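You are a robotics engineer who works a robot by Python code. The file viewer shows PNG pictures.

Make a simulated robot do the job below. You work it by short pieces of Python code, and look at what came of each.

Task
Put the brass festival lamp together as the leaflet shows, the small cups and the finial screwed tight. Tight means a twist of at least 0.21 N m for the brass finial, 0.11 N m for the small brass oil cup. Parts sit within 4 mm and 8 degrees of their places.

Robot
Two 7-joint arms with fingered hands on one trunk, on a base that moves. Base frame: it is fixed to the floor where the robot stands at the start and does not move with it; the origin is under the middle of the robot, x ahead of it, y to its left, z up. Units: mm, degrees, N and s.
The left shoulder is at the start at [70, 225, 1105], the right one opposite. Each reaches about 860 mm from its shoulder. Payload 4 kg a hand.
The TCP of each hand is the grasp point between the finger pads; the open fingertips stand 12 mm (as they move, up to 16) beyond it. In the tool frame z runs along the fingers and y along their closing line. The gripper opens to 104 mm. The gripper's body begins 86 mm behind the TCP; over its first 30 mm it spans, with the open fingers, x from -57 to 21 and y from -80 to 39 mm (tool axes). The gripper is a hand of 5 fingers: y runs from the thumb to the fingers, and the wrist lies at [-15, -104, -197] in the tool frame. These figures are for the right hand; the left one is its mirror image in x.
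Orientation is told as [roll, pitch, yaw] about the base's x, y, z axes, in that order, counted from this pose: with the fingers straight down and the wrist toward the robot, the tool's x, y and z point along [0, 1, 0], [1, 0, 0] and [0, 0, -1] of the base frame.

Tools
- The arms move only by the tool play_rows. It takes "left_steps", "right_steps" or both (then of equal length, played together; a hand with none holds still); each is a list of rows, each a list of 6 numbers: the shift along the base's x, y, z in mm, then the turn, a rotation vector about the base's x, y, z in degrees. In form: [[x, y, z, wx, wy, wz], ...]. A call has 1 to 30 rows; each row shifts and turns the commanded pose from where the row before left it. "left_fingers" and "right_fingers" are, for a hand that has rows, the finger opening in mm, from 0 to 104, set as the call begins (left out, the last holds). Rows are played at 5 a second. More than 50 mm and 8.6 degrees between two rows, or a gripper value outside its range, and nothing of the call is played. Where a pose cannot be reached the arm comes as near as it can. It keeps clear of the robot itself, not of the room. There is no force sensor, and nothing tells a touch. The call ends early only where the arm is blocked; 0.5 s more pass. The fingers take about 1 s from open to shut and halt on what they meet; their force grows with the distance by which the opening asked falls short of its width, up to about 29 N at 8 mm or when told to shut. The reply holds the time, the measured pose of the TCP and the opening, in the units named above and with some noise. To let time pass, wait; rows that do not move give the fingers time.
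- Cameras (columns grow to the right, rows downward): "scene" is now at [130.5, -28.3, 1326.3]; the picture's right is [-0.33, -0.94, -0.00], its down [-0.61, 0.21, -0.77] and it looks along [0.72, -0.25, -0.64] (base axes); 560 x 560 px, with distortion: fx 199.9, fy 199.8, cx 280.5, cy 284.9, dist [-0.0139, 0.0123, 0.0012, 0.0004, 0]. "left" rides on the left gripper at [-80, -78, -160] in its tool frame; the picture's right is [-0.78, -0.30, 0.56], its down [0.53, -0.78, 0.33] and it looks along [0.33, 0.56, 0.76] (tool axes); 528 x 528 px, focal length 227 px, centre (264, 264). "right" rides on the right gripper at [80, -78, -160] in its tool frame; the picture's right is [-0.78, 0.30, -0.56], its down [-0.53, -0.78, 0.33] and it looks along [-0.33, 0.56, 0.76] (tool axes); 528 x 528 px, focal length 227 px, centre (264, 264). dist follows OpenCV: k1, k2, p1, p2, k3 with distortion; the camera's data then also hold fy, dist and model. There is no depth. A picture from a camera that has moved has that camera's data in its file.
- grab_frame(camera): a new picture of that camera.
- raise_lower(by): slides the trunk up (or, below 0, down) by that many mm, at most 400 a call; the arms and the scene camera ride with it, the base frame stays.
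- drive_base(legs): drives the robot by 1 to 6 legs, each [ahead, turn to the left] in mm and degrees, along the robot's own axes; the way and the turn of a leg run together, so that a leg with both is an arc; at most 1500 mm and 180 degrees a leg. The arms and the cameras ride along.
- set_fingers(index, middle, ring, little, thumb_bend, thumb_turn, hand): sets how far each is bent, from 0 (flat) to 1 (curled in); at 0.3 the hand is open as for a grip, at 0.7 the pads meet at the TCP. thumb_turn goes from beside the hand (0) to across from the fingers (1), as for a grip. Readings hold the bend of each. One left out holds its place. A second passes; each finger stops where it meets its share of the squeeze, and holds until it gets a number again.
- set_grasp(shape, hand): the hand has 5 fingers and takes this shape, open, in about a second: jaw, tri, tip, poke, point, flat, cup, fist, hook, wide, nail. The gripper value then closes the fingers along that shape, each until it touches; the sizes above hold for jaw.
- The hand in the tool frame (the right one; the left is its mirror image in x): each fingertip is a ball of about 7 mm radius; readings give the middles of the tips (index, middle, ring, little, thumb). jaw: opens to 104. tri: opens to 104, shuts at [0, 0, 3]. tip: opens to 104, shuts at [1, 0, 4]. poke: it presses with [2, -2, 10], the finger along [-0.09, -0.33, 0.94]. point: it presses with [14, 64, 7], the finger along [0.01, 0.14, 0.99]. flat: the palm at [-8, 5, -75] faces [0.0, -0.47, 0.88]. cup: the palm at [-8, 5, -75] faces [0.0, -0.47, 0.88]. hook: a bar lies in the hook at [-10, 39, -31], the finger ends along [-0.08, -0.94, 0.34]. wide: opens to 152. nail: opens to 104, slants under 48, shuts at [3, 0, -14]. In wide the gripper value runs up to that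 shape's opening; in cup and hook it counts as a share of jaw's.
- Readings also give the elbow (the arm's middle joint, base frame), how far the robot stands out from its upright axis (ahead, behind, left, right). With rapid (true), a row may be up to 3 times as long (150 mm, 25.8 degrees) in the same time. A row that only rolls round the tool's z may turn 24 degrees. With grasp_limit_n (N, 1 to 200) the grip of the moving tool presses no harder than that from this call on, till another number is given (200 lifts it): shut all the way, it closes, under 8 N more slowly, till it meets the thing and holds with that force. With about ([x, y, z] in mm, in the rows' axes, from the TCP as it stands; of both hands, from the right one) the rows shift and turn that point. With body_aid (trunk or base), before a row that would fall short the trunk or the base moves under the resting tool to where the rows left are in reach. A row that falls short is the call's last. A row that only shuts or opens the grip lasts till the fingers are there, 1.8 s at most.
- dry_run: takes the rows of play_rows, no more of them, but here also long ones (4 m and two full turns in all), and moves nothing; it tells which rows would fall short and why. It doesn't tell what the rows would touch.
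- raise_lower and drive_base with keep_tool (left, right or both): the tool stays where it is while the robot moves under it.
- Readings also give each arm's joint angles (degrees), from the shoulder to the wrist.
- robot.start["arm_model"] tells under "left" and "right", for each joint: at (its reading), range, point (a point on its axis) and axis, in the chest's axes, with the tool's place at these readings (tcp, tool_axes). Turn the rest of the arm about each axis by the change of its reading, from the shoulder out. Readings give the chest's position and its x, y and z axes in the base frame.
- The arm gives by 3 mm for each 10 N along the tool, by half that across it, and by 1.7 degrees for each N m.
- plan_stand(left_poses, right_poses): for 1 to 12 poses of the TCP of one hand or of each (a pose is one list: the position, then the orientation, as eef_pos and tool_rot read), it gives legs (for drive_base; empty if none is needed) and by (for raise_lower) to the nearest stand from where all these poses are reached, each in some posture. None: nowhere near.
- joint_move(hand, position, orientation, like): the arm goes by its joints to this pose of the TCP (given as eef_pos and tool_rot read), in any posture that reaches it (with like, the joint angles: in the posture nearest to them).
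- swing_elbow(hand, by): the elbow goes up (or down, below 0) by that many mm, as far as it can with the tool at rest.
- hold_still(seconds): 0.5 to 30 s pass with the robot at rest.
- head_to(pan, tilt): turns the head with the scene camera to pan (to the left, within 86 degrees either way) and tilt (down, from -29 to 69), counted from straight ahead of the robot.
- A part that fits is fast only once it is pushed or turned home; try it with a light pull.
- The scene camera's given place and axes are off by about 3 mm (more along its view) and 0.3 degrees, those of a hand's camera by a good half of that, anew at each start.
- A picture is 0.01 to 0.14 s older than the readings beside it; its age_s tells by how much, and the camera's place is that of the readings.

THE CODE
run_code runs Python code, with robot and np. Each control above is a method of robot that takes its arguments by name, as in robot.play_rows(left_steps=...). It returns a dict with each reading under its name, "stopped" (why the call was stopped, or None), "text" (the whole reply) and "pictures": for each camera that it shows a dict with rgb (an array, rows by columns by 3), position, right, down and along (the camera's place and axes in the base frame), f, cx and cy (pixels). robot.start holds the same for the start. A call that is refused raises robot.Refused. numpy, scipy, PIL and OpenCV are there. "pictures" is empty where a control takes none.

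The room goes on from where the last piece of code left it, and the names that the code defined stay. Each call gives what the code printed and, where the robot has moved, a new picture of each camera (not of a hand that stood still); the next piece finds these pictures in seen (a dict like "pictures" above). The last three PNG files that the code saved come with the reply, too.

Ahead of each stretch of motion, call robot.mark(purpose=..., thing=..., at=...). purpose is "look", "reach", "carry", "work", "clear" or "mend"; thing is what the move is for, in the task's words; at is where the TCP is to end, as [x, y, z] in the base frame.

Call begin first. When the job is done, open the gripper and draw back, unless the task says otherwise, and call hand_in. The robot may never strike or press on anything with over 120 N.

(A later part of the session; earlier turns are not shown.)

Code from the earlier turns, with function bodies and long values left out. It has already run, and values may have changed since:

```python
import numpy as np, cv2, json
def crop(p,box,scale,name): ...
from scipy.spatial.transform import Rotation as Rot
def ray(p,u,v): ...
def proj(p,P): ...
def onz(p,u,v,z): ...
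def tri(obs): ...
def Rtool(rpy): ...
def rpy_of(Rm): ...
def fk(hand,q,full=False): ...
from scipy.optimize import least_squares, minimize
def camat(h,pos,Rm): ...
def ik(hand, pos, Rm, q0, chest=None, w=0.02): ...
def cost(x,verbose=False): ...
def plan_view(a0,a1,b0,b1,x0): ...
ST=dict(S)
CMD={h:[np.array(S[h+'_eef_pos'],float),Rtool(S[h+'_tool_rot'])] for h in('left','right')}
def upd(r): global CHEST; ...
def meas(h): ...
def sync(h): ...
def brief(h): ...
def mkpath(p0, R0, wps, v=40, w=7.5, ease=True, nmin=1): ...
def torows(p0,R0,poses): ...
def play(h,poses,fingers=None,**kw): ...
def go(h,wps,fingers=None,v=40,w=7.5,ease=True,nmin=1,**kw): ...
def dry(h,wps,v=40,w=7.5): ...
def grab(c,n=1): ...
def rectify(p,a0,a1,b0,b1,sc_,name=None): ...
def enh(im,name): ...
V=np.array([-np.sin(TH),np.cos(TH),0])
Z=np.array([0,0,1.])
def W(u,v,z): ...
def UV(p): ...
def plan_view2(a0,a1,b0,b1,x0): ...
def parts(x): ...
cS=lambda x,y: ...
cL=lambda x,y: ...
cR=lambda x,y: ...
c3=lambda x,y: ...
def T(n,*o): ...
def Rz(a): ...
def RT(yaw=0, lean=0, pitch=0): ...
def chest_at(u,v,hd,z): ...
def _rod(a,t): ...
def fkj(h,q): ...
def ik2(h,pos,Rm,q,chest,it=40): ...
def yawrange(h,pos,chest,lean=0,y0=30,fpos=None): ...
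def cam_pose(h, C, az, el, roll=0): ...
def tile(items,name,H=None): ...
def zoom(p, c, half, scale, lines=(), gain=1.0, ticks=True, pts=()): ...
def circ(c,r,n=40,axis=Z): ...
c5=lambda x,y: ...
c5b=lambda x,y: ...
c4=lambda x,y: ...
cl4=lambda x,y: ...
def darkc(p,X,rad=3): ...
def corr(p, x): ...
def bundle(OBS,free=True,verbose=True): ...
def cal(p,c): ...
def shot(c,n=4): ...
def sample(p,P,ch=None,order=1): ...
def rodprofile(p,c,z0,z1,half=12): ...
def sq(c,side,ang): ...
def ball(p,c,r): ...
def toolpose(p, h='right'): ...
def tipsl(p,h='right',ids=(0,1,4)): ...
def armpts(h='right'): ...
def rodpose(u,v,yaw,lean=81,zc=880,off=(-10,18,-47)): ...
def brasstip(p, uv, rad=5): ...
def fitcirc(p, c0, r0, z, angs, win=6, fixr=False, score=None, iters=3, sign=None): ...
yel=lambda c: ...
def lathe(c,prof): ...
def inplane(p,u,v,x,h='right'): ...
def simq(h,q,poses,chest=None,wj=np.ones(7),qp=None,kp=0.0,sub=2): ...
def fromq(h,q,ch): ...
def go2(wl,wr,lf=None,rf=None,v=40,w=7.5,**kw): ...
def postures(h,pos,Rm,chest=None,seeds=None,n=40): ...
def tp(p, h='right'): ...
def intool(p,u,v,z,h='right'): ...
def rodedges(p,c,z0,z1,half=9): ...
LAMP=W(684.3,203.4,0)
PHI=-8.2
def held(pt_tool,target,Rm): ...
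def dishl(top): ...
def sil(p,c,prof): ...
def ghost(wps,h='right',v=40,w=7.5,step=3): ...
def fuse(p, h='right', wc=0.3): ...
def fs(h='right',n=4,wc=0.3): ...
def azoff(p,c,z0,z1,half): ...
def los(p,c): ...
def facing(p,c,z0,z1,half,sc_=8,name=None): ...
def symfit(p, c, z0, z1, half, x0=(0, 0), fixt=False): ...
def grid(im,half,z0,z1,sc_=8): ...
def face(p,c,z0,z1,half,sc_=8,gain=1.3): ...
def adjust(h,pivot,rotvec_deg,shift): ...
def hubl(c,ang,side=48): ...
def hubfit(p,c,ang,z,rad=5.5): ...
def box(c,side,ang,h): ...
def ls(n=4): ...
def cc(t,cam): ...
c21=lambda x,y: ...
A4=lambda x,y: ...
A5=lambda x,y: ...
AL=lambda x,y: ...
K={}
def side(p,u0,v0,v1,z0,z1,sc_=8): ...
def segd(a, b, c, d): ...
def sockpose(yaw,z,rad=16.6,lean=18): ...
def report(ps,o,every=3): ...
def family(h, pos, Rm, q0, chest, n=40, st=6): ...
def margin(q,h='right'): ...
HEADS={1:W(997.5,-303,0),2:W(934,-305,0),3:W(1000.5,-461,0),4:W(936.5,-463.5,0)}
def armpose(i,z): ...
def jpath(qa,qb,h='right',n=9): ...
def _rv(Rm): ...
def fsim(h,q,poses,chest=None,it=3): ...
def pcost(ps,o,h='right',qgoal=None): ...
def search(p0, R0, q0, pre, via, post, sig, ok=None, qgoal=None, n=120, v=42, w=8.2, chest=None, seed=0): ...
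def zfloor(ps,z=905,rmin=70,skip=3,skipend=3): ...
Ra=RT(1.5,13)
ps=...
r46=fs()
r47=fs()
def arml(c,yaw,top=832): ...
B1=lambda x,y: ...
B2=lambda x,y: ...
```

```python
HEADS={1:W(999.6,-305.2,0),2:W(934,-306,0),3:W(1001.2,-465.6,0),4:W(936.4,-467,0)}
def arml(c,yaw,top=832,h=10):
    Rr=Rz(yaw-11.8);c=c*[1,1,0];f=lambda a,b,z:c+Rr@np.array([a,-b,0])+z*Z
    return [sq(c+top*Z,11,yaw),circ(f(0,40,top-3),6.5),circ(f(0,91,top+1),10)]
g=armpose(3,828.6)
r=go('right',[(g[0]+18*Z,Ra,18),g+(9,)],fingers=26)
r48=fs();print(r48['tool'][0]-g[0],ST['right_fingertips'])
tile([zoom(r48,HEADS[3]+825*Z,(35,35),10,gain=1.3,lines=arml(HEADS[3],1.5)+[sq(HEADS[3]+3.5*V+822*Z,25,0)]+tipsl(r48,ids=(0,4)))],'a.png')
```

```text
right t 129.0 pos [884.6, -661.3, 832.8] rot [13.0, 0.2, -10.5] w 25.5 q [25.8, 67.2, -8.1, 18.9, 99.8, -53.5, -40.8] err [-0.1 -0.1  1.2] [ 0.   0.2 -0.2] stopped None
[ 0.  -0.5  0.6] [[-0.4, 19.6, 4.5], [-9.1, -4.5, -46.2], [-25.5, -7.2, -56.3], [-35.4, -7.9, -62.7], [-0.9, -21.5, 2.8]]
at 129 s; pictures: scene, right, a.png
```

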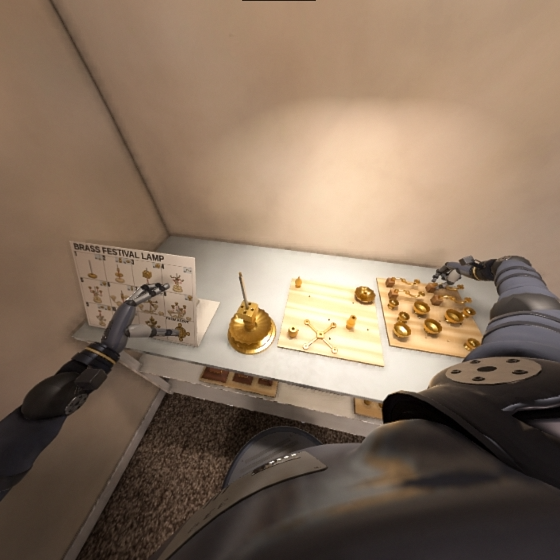

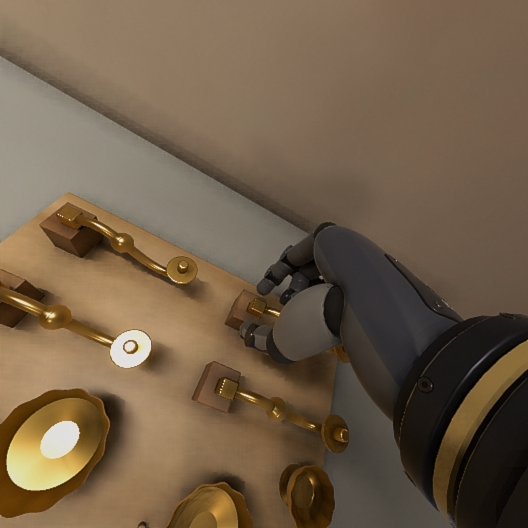

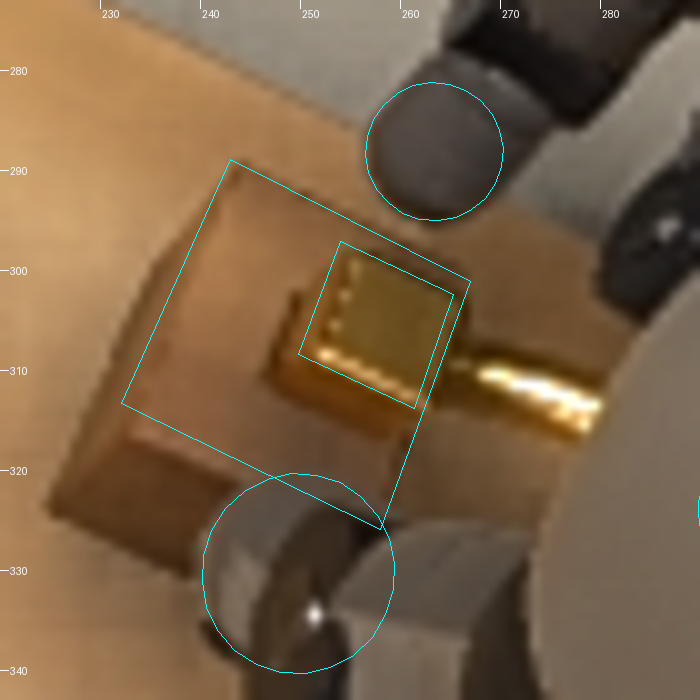

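```python
r=play('right',[tuple(CMD['right'])],fingers=0,grasp_limit_n=22);brief('right');print(ST['right_fingertips'])
r49=fs()
robot.mark(purpose="carry",thing="lamp arm (first)",at=sockpose(81.8,931,19.5,13)[0].tolist())
r=go('right',[(g[0]+30*Z,Ra,8),(g[0]+48*Z,Ra,14)])
r50=fs();s50=shot('scene');print(ST['right_fingertips'])
tile([zoom(r49,(280,325),(75,45),4,gain=1.4),zoom(r50,(280,325),(75,45),4,gain=1.4)],'a.png')
tile([zoom(r50,(250,318),(32,32),10,gain=1.5,lines=[sq(HEADS[3]+3.5*V+822*Z,25,0)]),zoom(s50,HEADS[3]+860*Z-30*V,(35,28),10)],'b.png')
```

```text
right t 130.5 pos [884.7, -661.2, 833.1] rot [13.0, 0.2, -10.5] w 7.2 q [25.9, 67.2, -8.2, 18.8, 99.7, -53.5, -40.8] err [-0.  -0.   1.5] [ 0.   0.2 -0.2] stopped None
[[-0.3, 12.7, 3.8], [-7.6, -4.1, -52.3], [-24.8, -7.0, -60.0], [-35.4, -6.8, -66.2], [0.7, -11.9, 2.5]]
right t 132.5 pos [886.1, -661.6, 879.6] rot [13.0, 0.2, -10.5] w 7.9 q [12.5, 73.5, -3.5, 32.0, 103.2, -53.7, -30.6] err [ 1.4 -0.4 -0. ] [ 0.   0.2 -0.2] stopped None
[[2.0, 9.6, 3.7], [-8.0, -2.3, -59.8], [-24.8, -4.8, -65.9], [-36.2, -6.5, -70.3], [-2.2, -8.1, 2.0]]
at 132 s; pictures: scene, right, a.png, b.png
```

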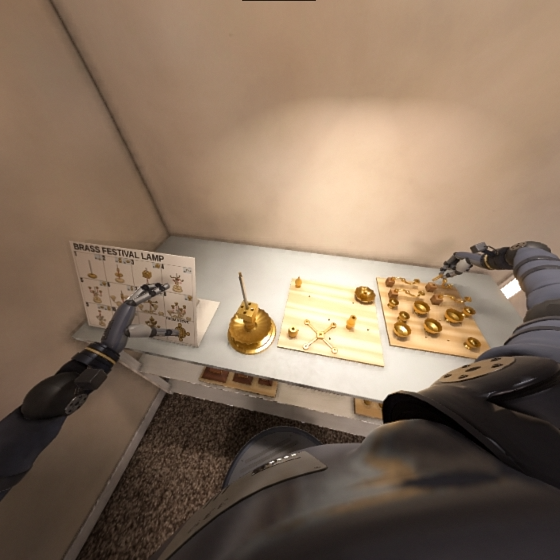

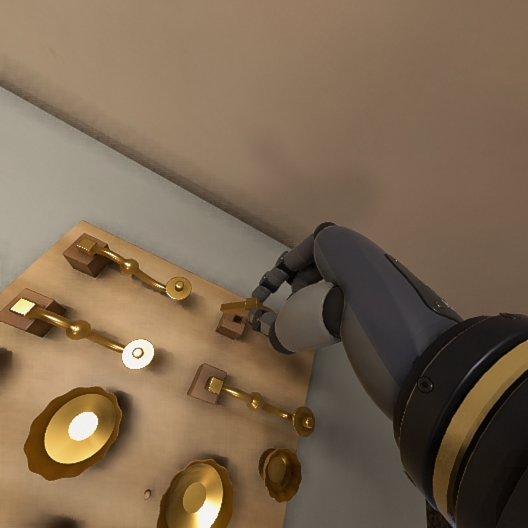

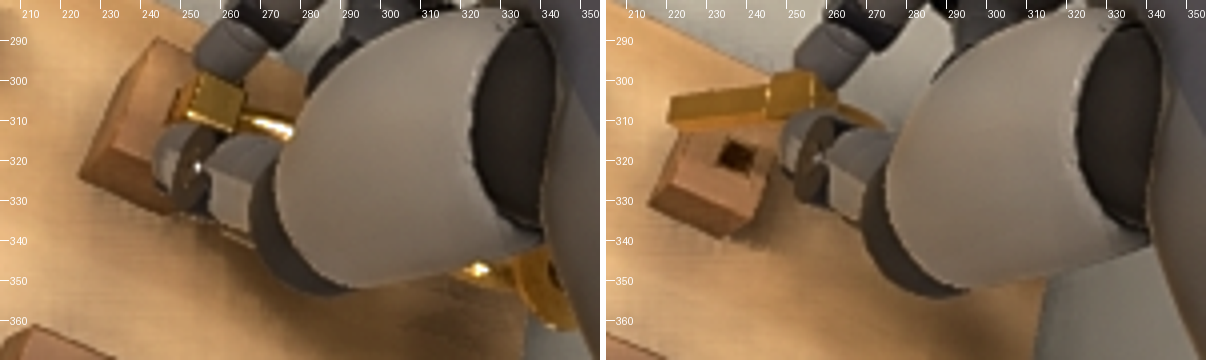

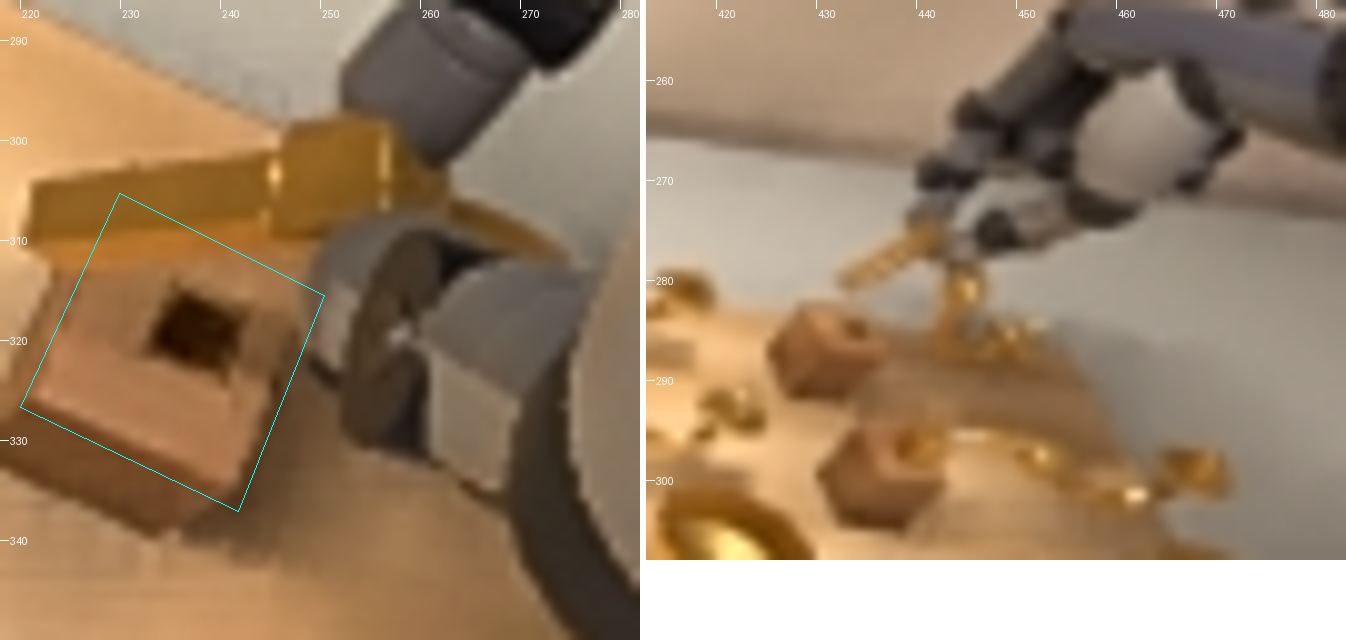

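```python
# arm model: origin at the middle of the head's top, a outward, b sideways, c up
TUBE=np.array([(5,0,-4.5),(11,0,0),(17,0,3.5),(23,0,4.3),(30,0,2.5),(40,0,-3),(50,0,-10.5),(60,0,-17),(70,0,-20.3),(79,0,-19),(86,0,-13.5),(90,0,-6),(91,0,0)],float)
PEGL=24;PEGW=6.6;PEGO=-1.5
def bx(a0,a1,b,c0,c1):
    t=np.array([(a0,-b),(a1,-b),(a1,b),(a0,b),(a0,-b)]);A=np.c_[t,np.full(5,c0)];B=np.c_[t,np.full(5,c1)]
    return [A,B]+[np.array([A[i],B[i]]) for i in range(4)]
def armmodel():
    t=np.linspace(0,2*np.pi,25)
    return bx(-5.5,5.5,5.5,0,-10)+bx(PEGO-PEGW/2,PEGO+PEGW/2,PEGW/2,-10,-10-PEGL)+[TUBE,np.c_[91+10*np.cos(t),10*np.sin(t),1+0*t],np.array([(91,0,1),(91,0,9.)]),np.c_[40+6.5*np.cos(t),0*t,-3+6.5*np.sin(t)]]
def armR(yaw,drop=0,roll=0):
    # yaw: table frame, 0 = pointing to -v; drop>0: far end down
    return Rz(yaw-11.8-90)@Rot.from_euler('y',drop,degrees=True).as_matrix()@Rot.from_euler('x',roll,degrees=True).as_matrix()
def armlines(o,Rm): return [o+l@Rm.T for l in armmodel()]
def fitarm(obs,x0,prior=None):
    def f(x):
        Rm=armR(*x[3:6]);res=[(proj(p,x[:3]+Rm@np.array(m,float))-[u,v])/s for p,m,u,v,s in obs]
        return np.concatenate(res+([prior(x)] if prior else []))
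    o=least_squares(f,x0);return o.x,o.fun
hw=PEGW/2;zb=-10-PEGL
# b>0 is the +u side (index side)
obs=[(r50,(-5.5,5.5,0),256.7,297.3,.6),(r50,(-5.5,5.5,-10),246,298,.6),(r50,(-5.5,-5.5,-10),244.8,309.7,.6),(r50,(PEGO-hw,hw,zb),221.2,304,1),(r50,(PEGO-hw,-hw,zb),220.5,310.3,1),(r50,(PEGO-hw,-hw,-10),245,307.8,1),
(s50,(PEGO,0,zb),432.5,280.3,.7),(s50,(40,0,-3),445,281,.5),(s50,(91,0,1),449.3,286,.7),(s50,(0,0,-5),441.5,275,1)]
pin=r50['tool'][0]+r50['tool'][1]@np.array([0,0.7,3])
x,res=fitarm(obs,np.r_[pin+5*Z,0,50,0],lambda x:(x[:3]+armR(*x[3:])@[0,0,-4]-pin)/4);print(UV(x[:3]),x[3:],res.round(1),'pinch',UV(pin))
Rm=armR(*x[3:]);print('pinch in arm',Rm.T@(pin-x[:3]),'tips',[Rm.T@(r50['tool'][0]+r50['tool'][1]@ST['right_fingertips'][i]-x[:3]) for i in(0,4)],'low',UV(x[:3]+TUBE@Rm.T)[-6:])
tile([zoom(r50,(250,318),(32,32),10,gain=1.5,lines=armlines(x[:3],Rm)),zoom(s50,HEADS[3]+860*Z-30*V,(35,28),10,lines=armlines(x[:3],Rm))],'b.png')
```

```text
[1002.8 -466.2  879.1] [10.9 45.6 -5.3] [-0.3 -0.8 -0.1  0.1 -0.5  0.6  0.9 -0.4  0.3  0.2  0.2  0.1  1.2 -0.6 -0.3 -0.3 -0.2  0.8  0.1  1.  -0.2  0.7 -0. ] pinch [1003.2 -465.9  876.5]
pinch in arm [ 1.8  0.7 -1.9] tips [array([ 1.5,  9.8, -1.6]), array([ 2. , -8.5, -1.7])] low [[1006.9 -495.8  824.4]
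 [1007.5 -500.4  814.9]
 [1008.9 -507.4  809.4]
 [1011.1 -516.   808.2]
 [1013.3 -523.9  810.6]
 [1014.8 -528.6  814.1]]
at 132 s; pictures: b.png
```

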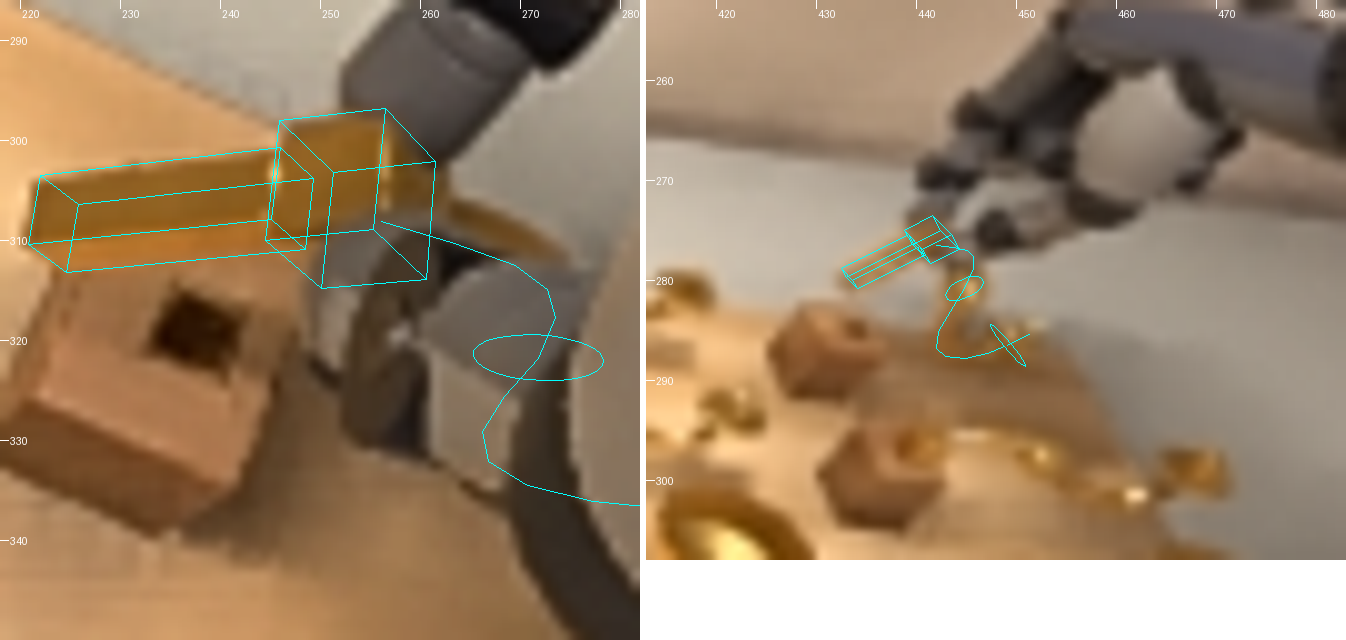

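```python
hole=np.mean([onz(r50,u,v,822) for u,v in((236.3,314.6),(242.6,318),(239.8,323.8),(232.9,320.2))],0);print('hole',UV(hole),np.linalg.norm(onz(r50,236.3,314.6,822)-onz(r50,232.9,320.2,822)),np.linalg.norm(onz(r50,236.3,314.6,822)-onz(r50,242.6,318,822)))
bnow=Rm[:,1];bt=armR(1)[:,1];print(UV(bnow)*100,UV(bt)*100)
rv=np.cross(bnow,bt);rv=rv/np.linalg.norm(rv)*np.degrees(np.arcsin(np.linalg.norm(rv)));print(UV(rv))
OUT=armR(1)[:,0]
mid=x[:3]+Rm@np.array([1.8,0,-1.7])   # pivot point, in the arm's middle plane
def pivot_at(th,ci_s,ci_z):
    t=np.radians(th);return hole+OUT*(ci_s+32.3*np.sin(t)+6.6*np.cos(t))+Z*(ci_z+32.3*np.cos(t)-6.6*np.sin(t))
tg=pivot_at(30,-3,7);print(UV(mid),UV(tg))
piv_tool=r50['tool'][1].T@(mid-r50['tool'][0])
Rn=Rot.from_rotvec(np.radians(rv)).as_matrix()@CMD['right'][1]
def pv(P): return (P-Rn@piv_tool,Rn)
robot.mark(purpose="mend",thing="lamp arm (first)",at=pv(pivot_at(0,-3.3,-24))[0].tolist())
wps=[pv(tg+16*Z),pv(tg)+(5,)]
d=dry('right',wps+[pv(pivot_at(0,-3.3,-24))],v=8,w=3)
if 'every row' in d['text']:
    r=go('right',wps,v=7,w=3)
    r51=fs();s51=shot('scene');print(ST['right_fingertips'])
    Rg_=armR(1,36);og=r51['tool'][0]+r51['tool'][1]@piv_tool-Rg_@[1.8,0,-1.7]
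    tile([zoom(r51,(250,315),(32,32),11,gain=1.5,lines=armlines(og,Rg_)+[(sq(hole,7.7,0),1)]),zoom(r51,(250,315),(25,32),11,gain=1.5),zoom(s51,hole+15*Z-40*V,(22,22),8,lines=armlines(og,Rg_))],'b.png')
```

```text
hole [1003.9 -463.4  822. ] 7.118575518564987 7.724631719911233
[96.6 25.2 -6.4] [100.    1.7   0. ]
[  0.1  -3.7 -13.6]
[1002.6 -466.2  876.7] [1004.3 -482.3  853.7]
every row is in reach
right fingertips at the last pose, as now bent (base frame): [[898.0, -664.0, 831.0], [874.0, -679.0, 889.0], [864.0, -695.0, 892.0], [858.0, -706.0, 893.0], [880.0, -660.0, 831.0]]
right t 135.2 pos [884.9, -679.5, 856.9] rot [13.2, -3.6, -23.7] w 7.9 q [-8.8, 75.2, 1.9, 42.4, 107.7, -35.7, -13.4] err [ 0.9 -1.8  0.4] [-0.2  0.2  0.2] stopped None
[[1.5, 9.8, 2.6], [-8.0, -2.3, -59.8], [-24.8, -4.8, -65.9], [-36.2, -6.5, -70.3], [1.8, -9.0, 1.9]]
at 135 s; pictures: scene, right, b.png
```

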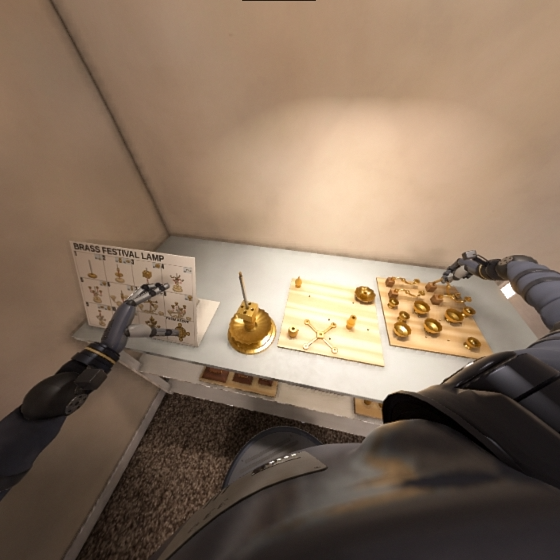

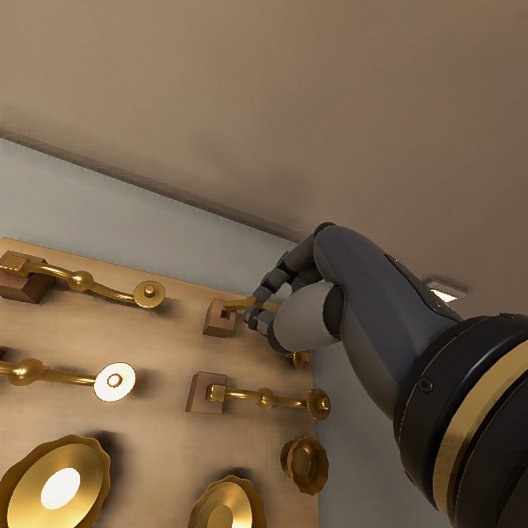

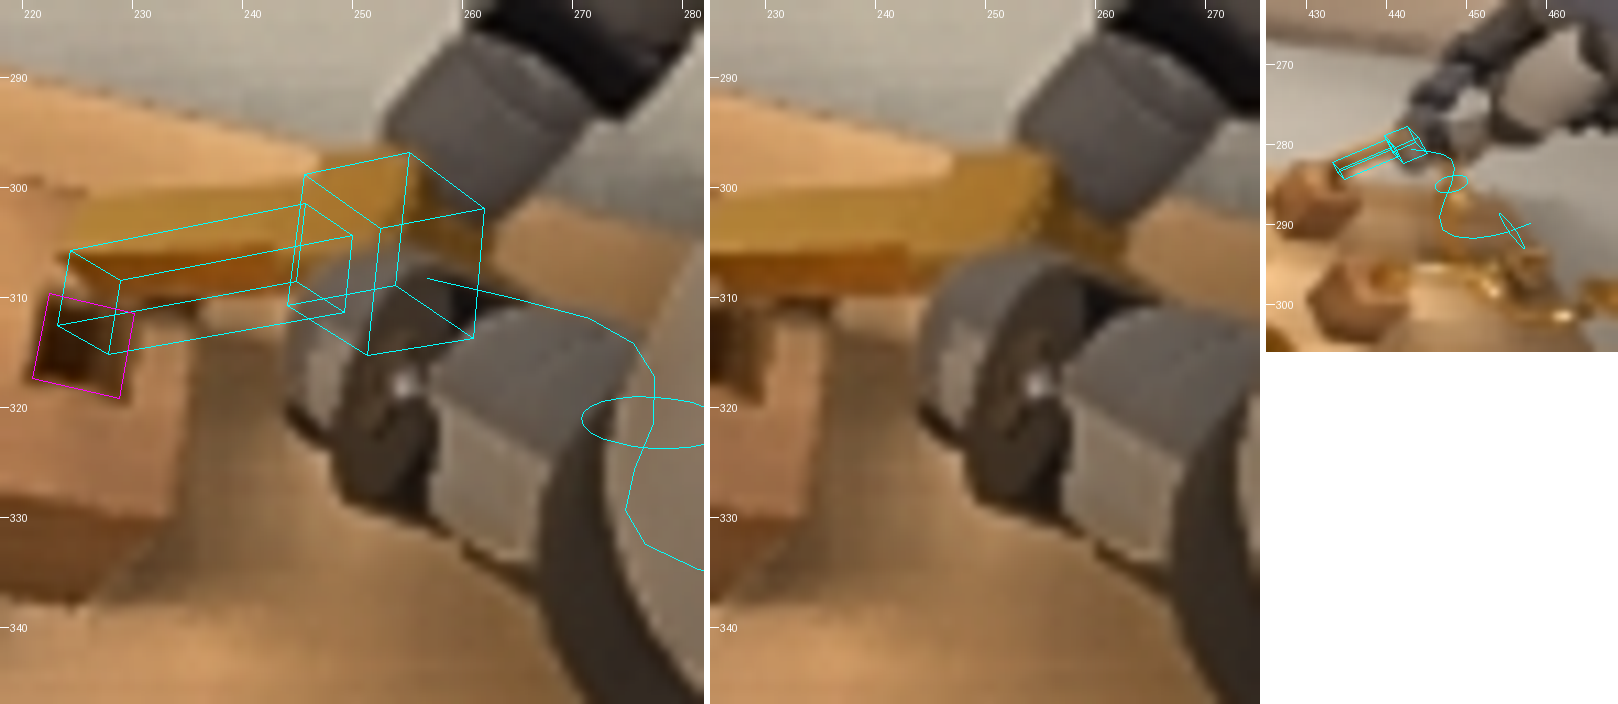

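```python
tile([zoom(r51,(262,330),(58,45),11,gain=1.5),zoom(s51,(447,288),(20,20),10)],'a.png')
```

```text
at 135 s; pictures: a.png
```

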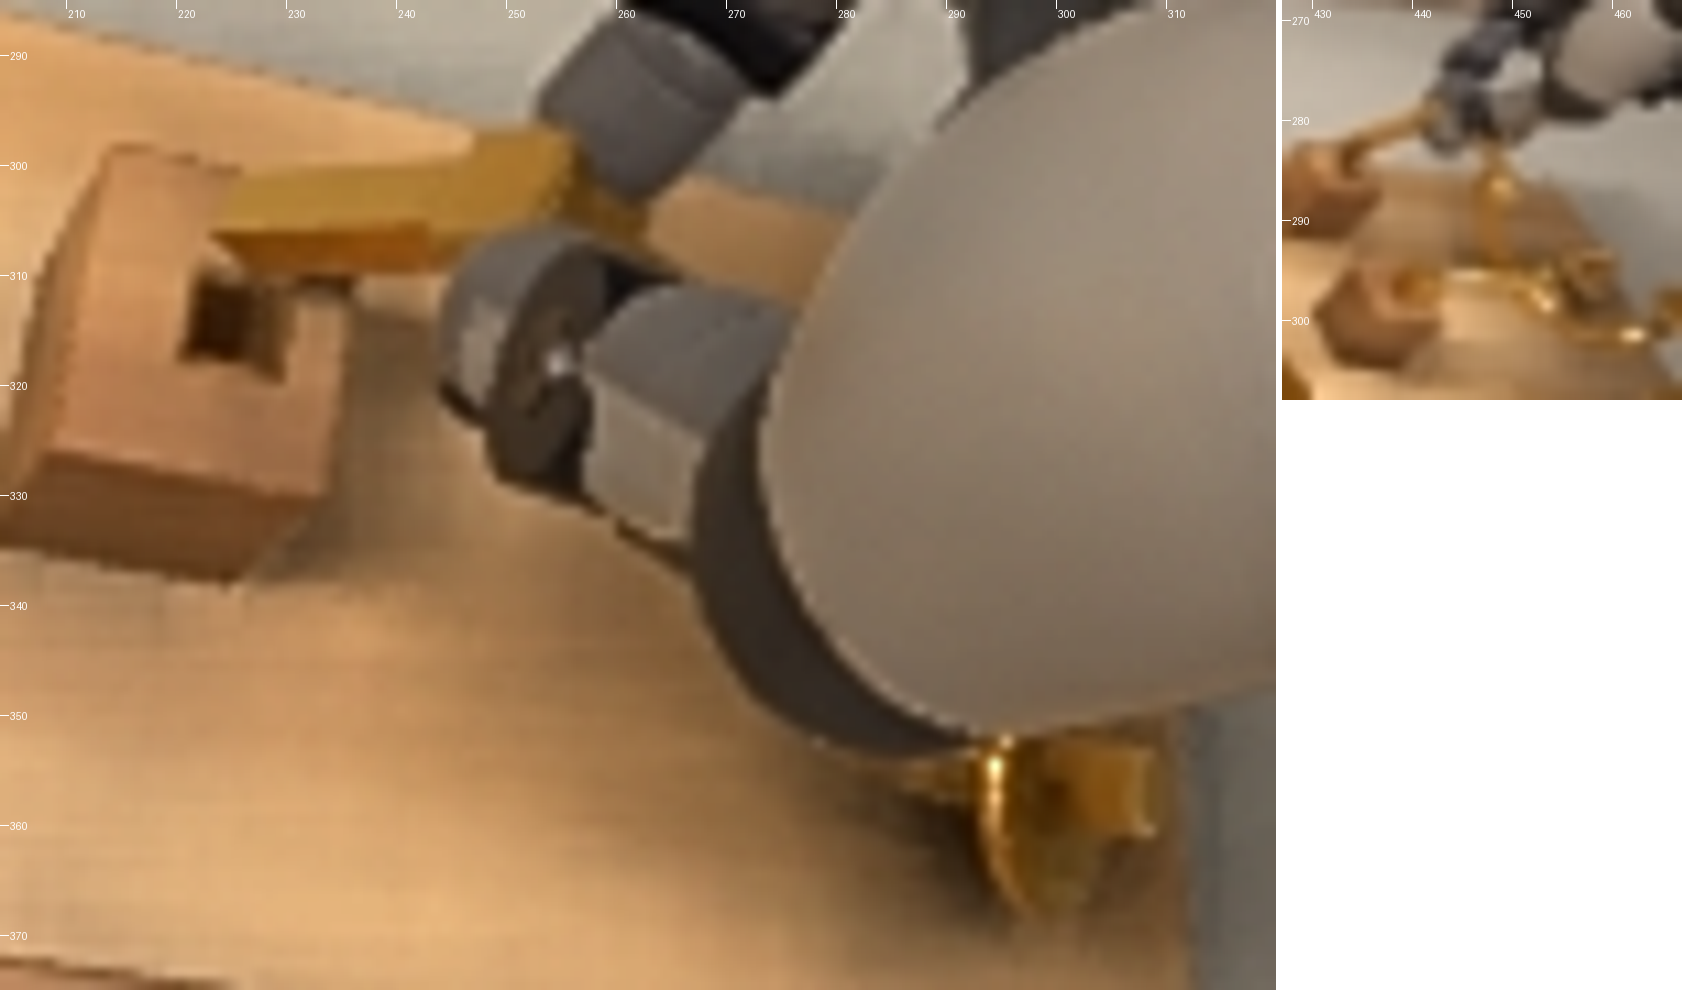

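```python
obs=[(r51,(-5.5,5.5,0),256.3,296.4,.8),(r51,(-5.5,5.5,-10),247.1,297.1,.6),(r51,(PEGO-hw,hw,zb),225,301,1),(r51,(PEGO-hw,-hw,zb),223.3,306.3,.6),(r51,(PEGO+hw,-hw,zb),226.9,309.9,.6),(r51,(PEGO-hw,-hw,-10),242.9,305.2,1),
(r51,(91,0,9),308.4,357,.6),(r51,(91,-10,0),299.4,368.5,1),(s51,(PEGO,0,zb),433.5,283,1),(s51,(40,0,-3),448.8,286.5,.7),(s51,(91,0,1),457,294.5,1)]
def midtips(f): return f['tool'][0]+f['tool'][1]@((np.array(ST['right_fingertips'][0])+ST['right_fingertips'][4])/2+[0,0.7,0])
pin=midtips(r51)
x,res=fitarm(obs,np.r_[pin+2*Z,-10,36,0],lambda x:(x[:3]+armR(*x[3:])@[1.8,0,-1.7]-pin)/2);print(UV(x[:3]),x[3:],res.round(1),'pinch',UV(pin))
Rm=armR(*x[3:]);print('pinch in arm',Rm.T@(pin-x[:3]),'low',UV(x[:3]+TUBE@Rm.T)[-5:],'tip',UV(x[:3]+Rm@[PEGO,0,zb]),'b',UV(Rm[:,1])*100,'c',UV(Rm[:,2])*100)
hole1=np.mean([onz(r51,u,v,822) for u,v in((222,309.8),(230.5,311.5),(229.3,319.5),(220.2,317.7))],0);print(UV(hole1))
tile([zoom(r51,(262,330),(58,45),9,gain=1.5,lines=armlines(x[:3],Rm)),zoom(s51,(447,288),(20,20),10,lines=armlines(x[:3],Rm))],'a.png')
```

```text
[1004.3 -481.2  857.8] [-16.4  34.5  -1.7] [-0.7 -0.7 -0.7 -0.8  1.3 -0.4 -0.1  0.2  0.8  1.3  0.4  0.2 -0.1  1.1 -1.  -2.2  0.2 -0.6  0.1 -0.1  0.7  0.1 -1.1  0.3  0.2] pinch [1006.4 -481.9  855. ]
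pinch in arm [ 1.6  2.2 -2.3] low [[ 990.7 -525.4  801.5]
 [ 988.4 -533.2  797.5]
 [ 986.1 -541.8  798. ]
 [ 984.2 -549.1  801.9]
 [ 983.1 -553.2  806.3]] tip [1009.1 -461.3  830.6] b [ 96.4 -26.6  -2.5] c [-13.  -55.1  82.4]
[1003.8 -463.3  822. ]
at 135 s; pictures: a.png
```

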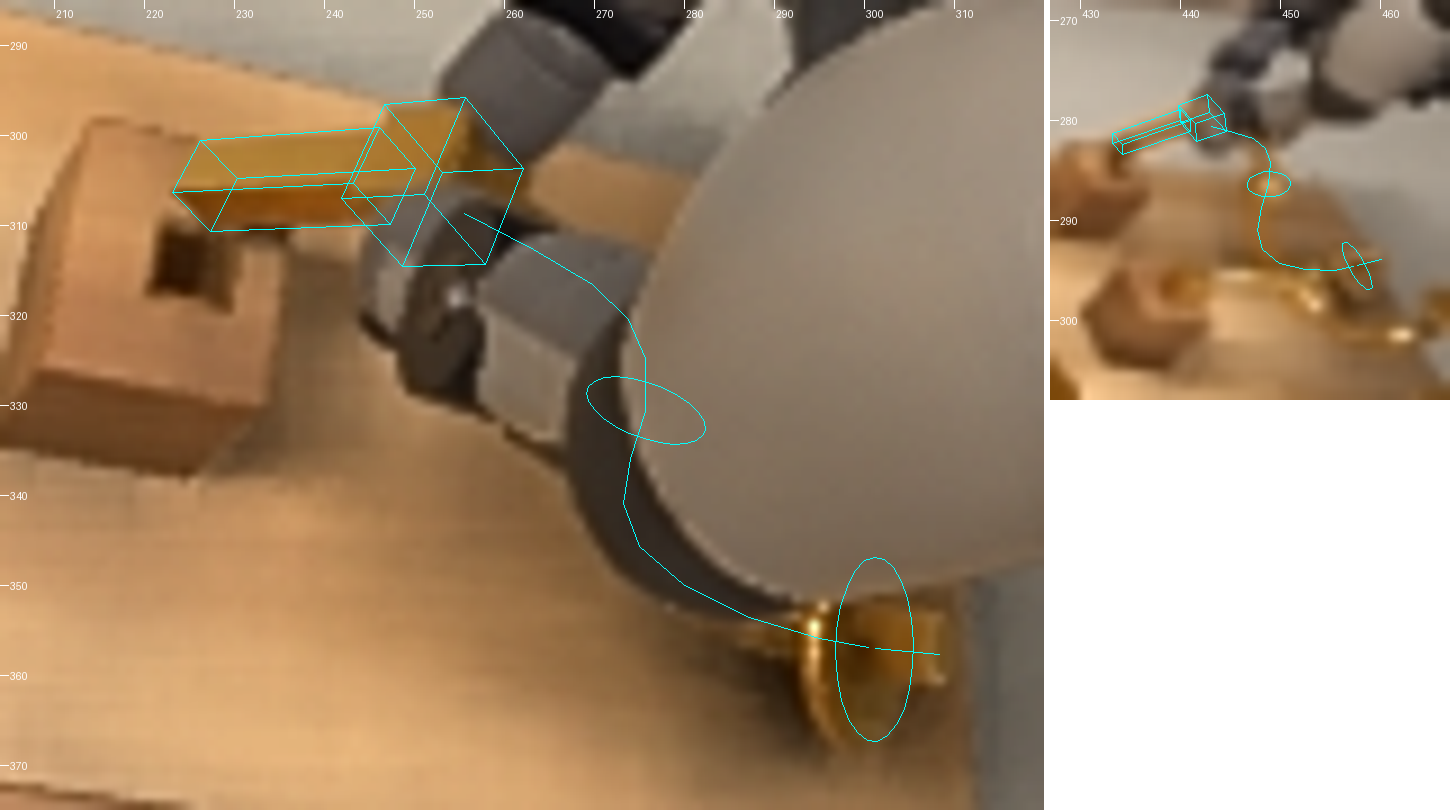

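```python
hole=(hole+hole1)/2
mid=x[:3]+Rm@np.array([1.8,0,-1.7]);piv_tool=r51['tool'][1].T@(mid-r51['tool'][0]);print(piv_tool)
Rn=Rz(14.5)@CMD['right'][1]
tg=pivot_at(31,-3,5.5)
wps=[(pv(tg+15*Z)[0],Rz(7)@CMD['right'][1]),pv(tg+15*Z),pv(tg)+(5,)]
d=dry('right',wps+[pv(pivot_at(0,-3.3,-24))],v=8,w=3)
if 'every row' in d['text']:
    r=go('right',wps,v=8,w=3.5)
    r52=fs();s52=shot('scene');print(ST['right_fingertips'])
    Rg_=armR(1,33);og=r52['tool'][0]+r52['tool'][1]@piv_tool-Rg_@[1.8,0,-1.7]
    tile([zoom(r52,(262,330),(58,45),11,gain=1.5,lines=[(sq(hole,7.7,0),1)]),zoom(s52,(447,288),(20,20),10,lines=armlines(og,Rg_))],'a.png')
    tile([zoom(r52,(262,330),(58,45),6,gain=1.5,lines=armlines(og,Rg_))],'b.png')
```

```text
[ 1.5 -1.1  1.6]
every row is in reach
right fingertips at the last pose, as now bent (base frame): [[899.0, -664.0, 830.0], [880.0, -684.0, 887.0], [874.0, -701.0, 890.0], [871.0, -714.0, 891.0], [880.0, -660.0, 830.0]]
right t 137.4 pos [884.8, -678.9, 854.0] rot [13.4, -3.8, -9.3] w 8.0 q [36.7, 67.8, -10.2, 8.3, 100.8, -56.3, -52.0] err [-0.2  0.9  0.9] [-0.  -0.1  0.1] stopped None
[[1.5, 9.8, 2.6], [-8.0, -2.3, -59.8], [-24.8, -4.8, -65.9], [-36.2, -6.5, -70.3], [0.4, -9.0, 2.4]]
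at 137 s; pictures: scene, right, a.png, b.png
```

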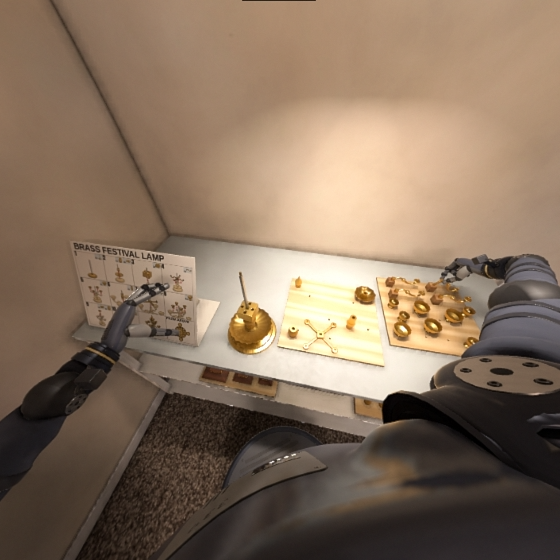

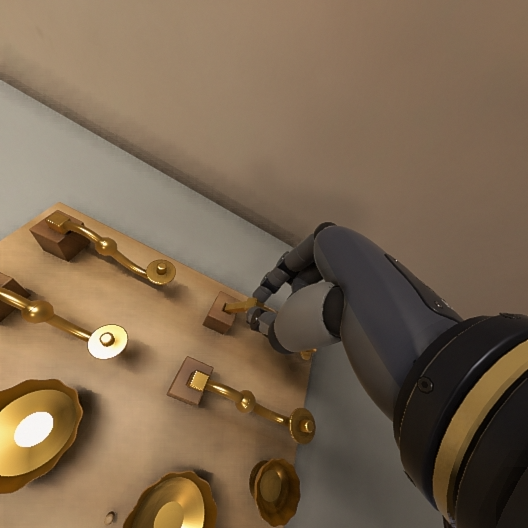

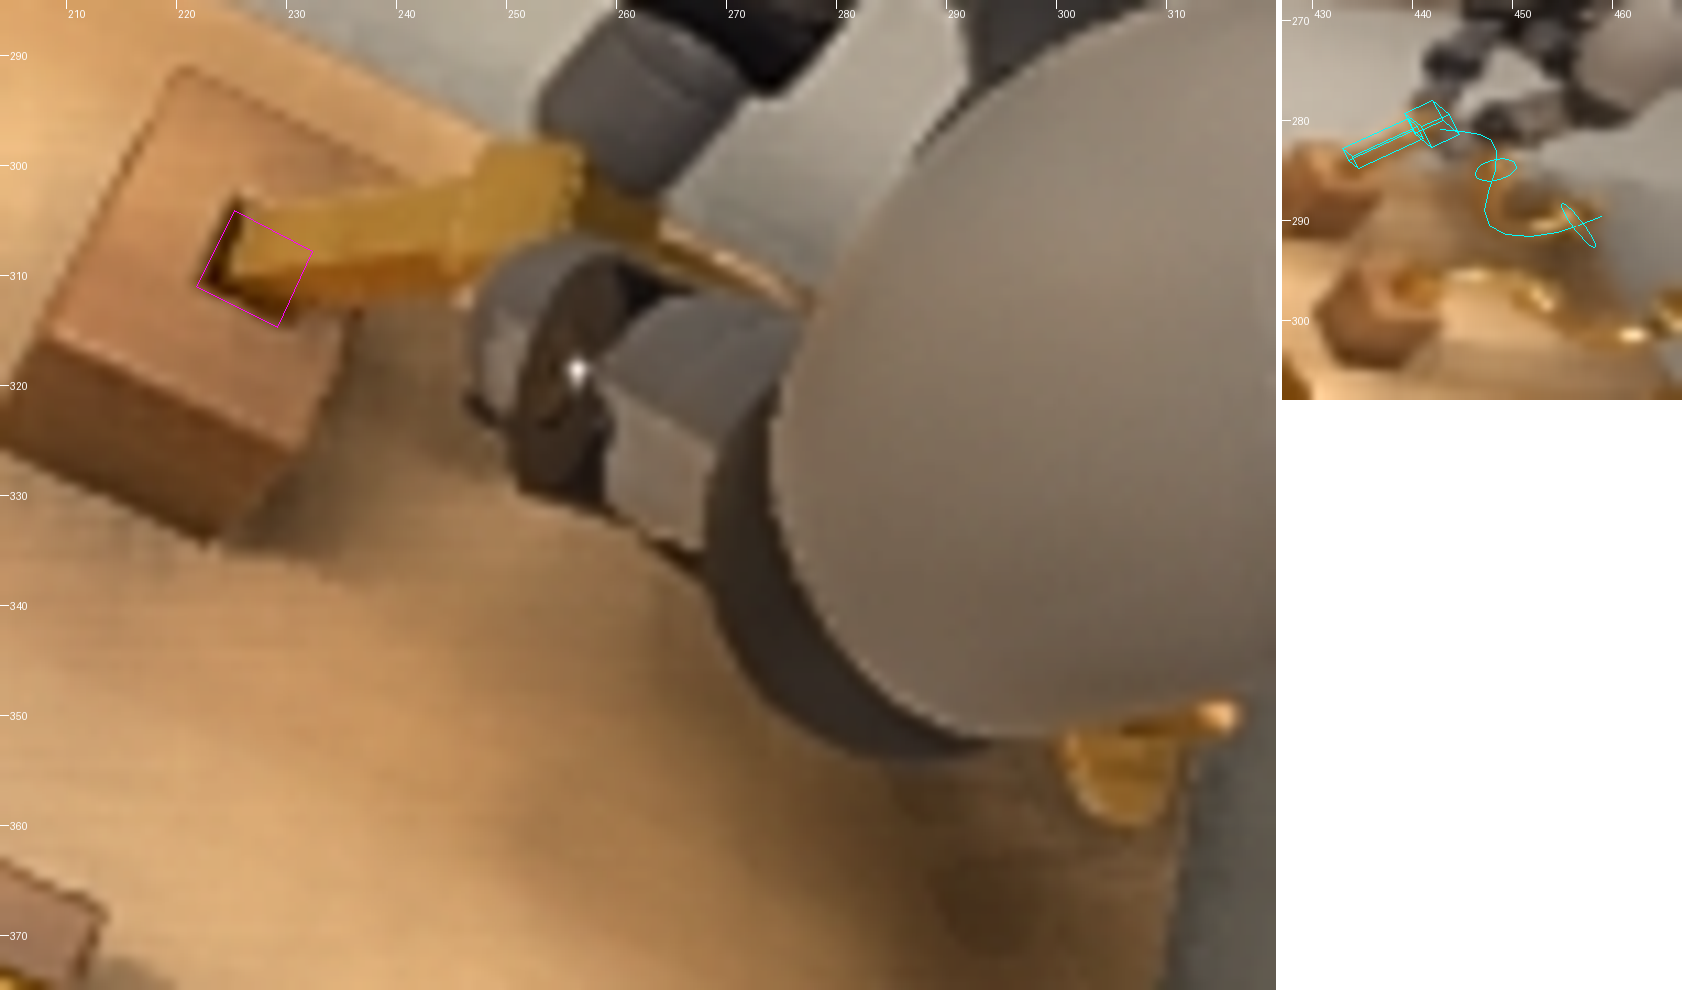

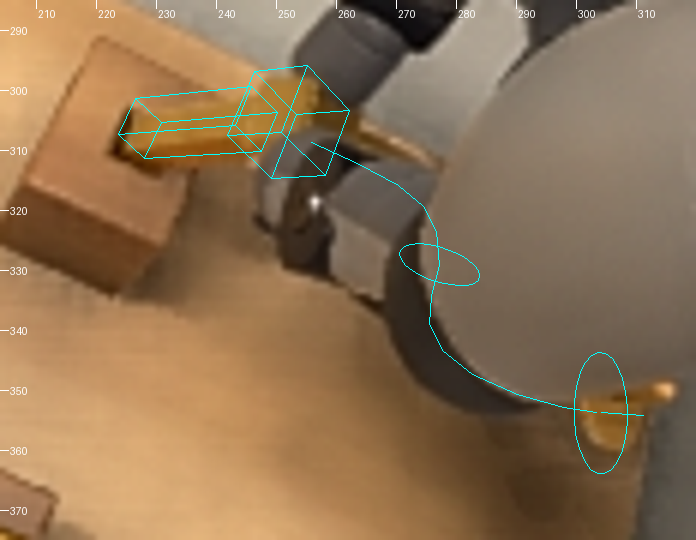

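```python
obs=[(r52,(-5.5,5.5,0),256.9,297.9,.8),(r52,(-5.5,5.5,-10),247.6,298.2,.6),(r52,(PEGO-hw,hw,zb),226.7,303.9,.6),(r52,(PEGO-hw,-hw,zb),224.5,310.2,.6),(r52,(PEGO+hw,-hw,zb),229,313.3,1),(r52,(PEGO-hw,-hw,-10),244.5,308,1),
(r52,(91,-3,9),315.3,350.3,.8),(r52,(91,-10,0),306.3,360,1),(s52,(PEGO,0,zb),433.5,284.3,1),(s52,(40,0,-3),448.8,285,1),(s52,(91,0,1),456,289,1)]
pin=midtips(r52)
x,res=fitarm(obs,np.r_[pin+2*Z,0,33,0],lambda x:(x[:3]+armR(*x[3:])@[1.8,0,-1.7]-pin)/2);print(UV(x[:3]),x[3:],res.round(1),'pinch',UV(pin))
Rm=armR(*x[3:]);print('pinch in arm',Rm.T@(pin-x[:3]),'low',UV(x[:3]+TUBE@Rm.T)[-5:],'tip',UV(x[:3]+Rm@[PEGO,0,zb]),'b',UV(Rm[:,1])*100,'c',UV(Rm[:,2])*100)
hole2=np.mean([onz(r52,u,v,822) for u,v in((225.6,302.7),(229.5,314.6))],0);print(UV(hole2),UV(hole))
```

```text
[1004.2 -482.9  855.7] [ 5.7 31.9  0. ] [-1.1 -1.2 -0.9  0.3  0.9  0.1  0.7  0.2  0.6  0.6  0.3 -0.3 -0.9  1.4 -0.3 -2.   1.  -0.1 -0.1 -0.6  0.9  0.2 -1.3 -0.3  0.6] pinch [1006.7 -482.3  852. ]
pinch in arm [ 1.7  2.5 -3.3] low [[1009.1 -531.3  801.5]
 [1009.9 -539.6  797.8]
 [1010.8 -548.4  798.8]
 [1011.5 -555.7  803. ]
 [1011.9 -559.7  807.6]] tip [1002.3 -463.7  827.6] b [99.5 10.   0. ] c [  5.2 -52.6  84.9]
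[1004.7 -463.3  822. ] [1003.8 -463.4  822. ]
at 137 s; pictures: none, as the robot has not moved
```

```python
mid=r52['tool'][0]+r52['tool'][1]@piv_tool
Pc=CMD['right'][0]+CMD['right'][1]@piv_tool
Rn=Rz(-3)@CMD['right'][1]
P1=Pc+W(1.6,1.0,-4.5)
r=go('right',[pv(P1)],v=2.5,w=3)
r53=fs();print(ST['right_fingertips'],UV(r53['tool'][0]+r53['tool'][1]@piv_tool),UV(P1))
tile([zoom(r53,(262,330),(58,45),11,gain=1.5,lines=[(sq(hole,7.7,0),1)])],'a.png')
```

```text
right t 138.2 pos [886.7, -679.2, 853.5] rot [13.3, -3.7, -12.3] w 8.0 q [21.3, 69.4, -5.8, 20.8, 105.1, -51.2, -41.6] err [ 0.1 -0.1  4.9] [-0.1  0.   0.1] stopped None
[[1.5, 9.8, 2.6], [-8.0, -2.3, -59.8], [-24.8, -4.8, -65.9], [-36.2, -6.5, -70.3], [-1.6, -9.1, 2.4]] [1006.  -481.9  850.4] [1005.8 -481.7  847.3]
at 138 s; pictures: scene, right, a.png
```

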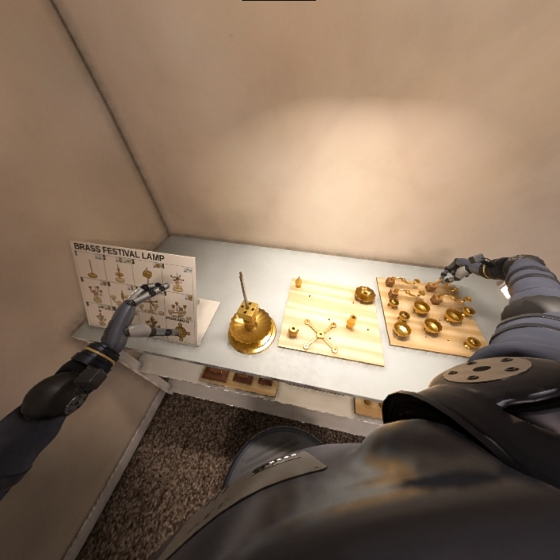

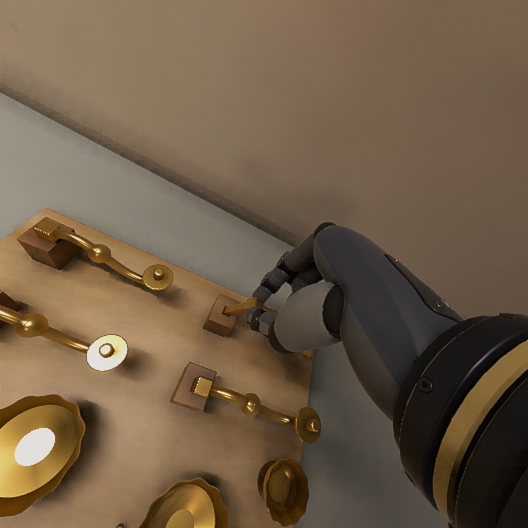

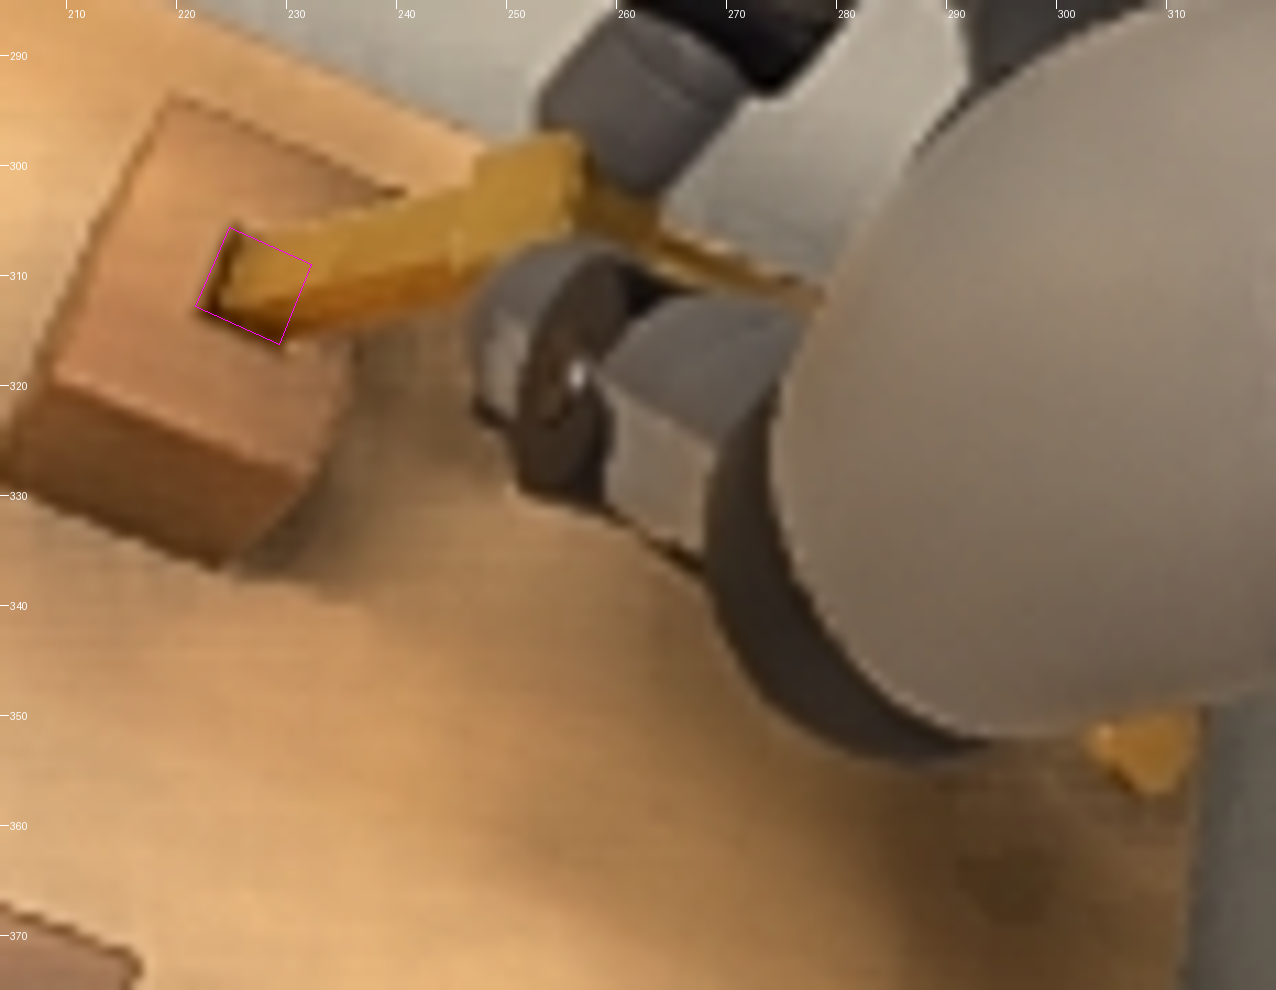

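```python
P2=P1+W(-1.0,6,0.5)
r=go('right',[pv(P2)],v=2.5,w=3)
r54=fs();s54=shot('scene');print(ST['right_fingertips'],UV(r54['tool'][0]+r54['tool'][1]@piv_tool),UV(P2))
tile([zoom(r54,(265,330),(60,45),9,gain=1.5,lines=[(sq(hole,7.7,0),1)]),zoom(s54,(447,288),(20,20),10)],'a.png')
```

```text
right t 139.0 pos [886.2, -676.5, 852.6] rot [13.1, -3.8, -12.6] w 8.0 q [15.3, 70.2, -3.9, 25.5, 106.7, -49.3, -38.5] err [-0.7 -3.4  3.5] [-0.3 -0.  -0.2] stopped None
[[1.5, 9.8, 2.6], [-8.0, -2.3, -59.8], [-24.8, -4.8, -65.9], [-36.2, -6.5, -70.3], [-1.6, -7.7, 1.5]] [1005.  -478.7  850.6] [1004.8 -475.7  847.8]
at 139 s; pictures: scene, a.png
```

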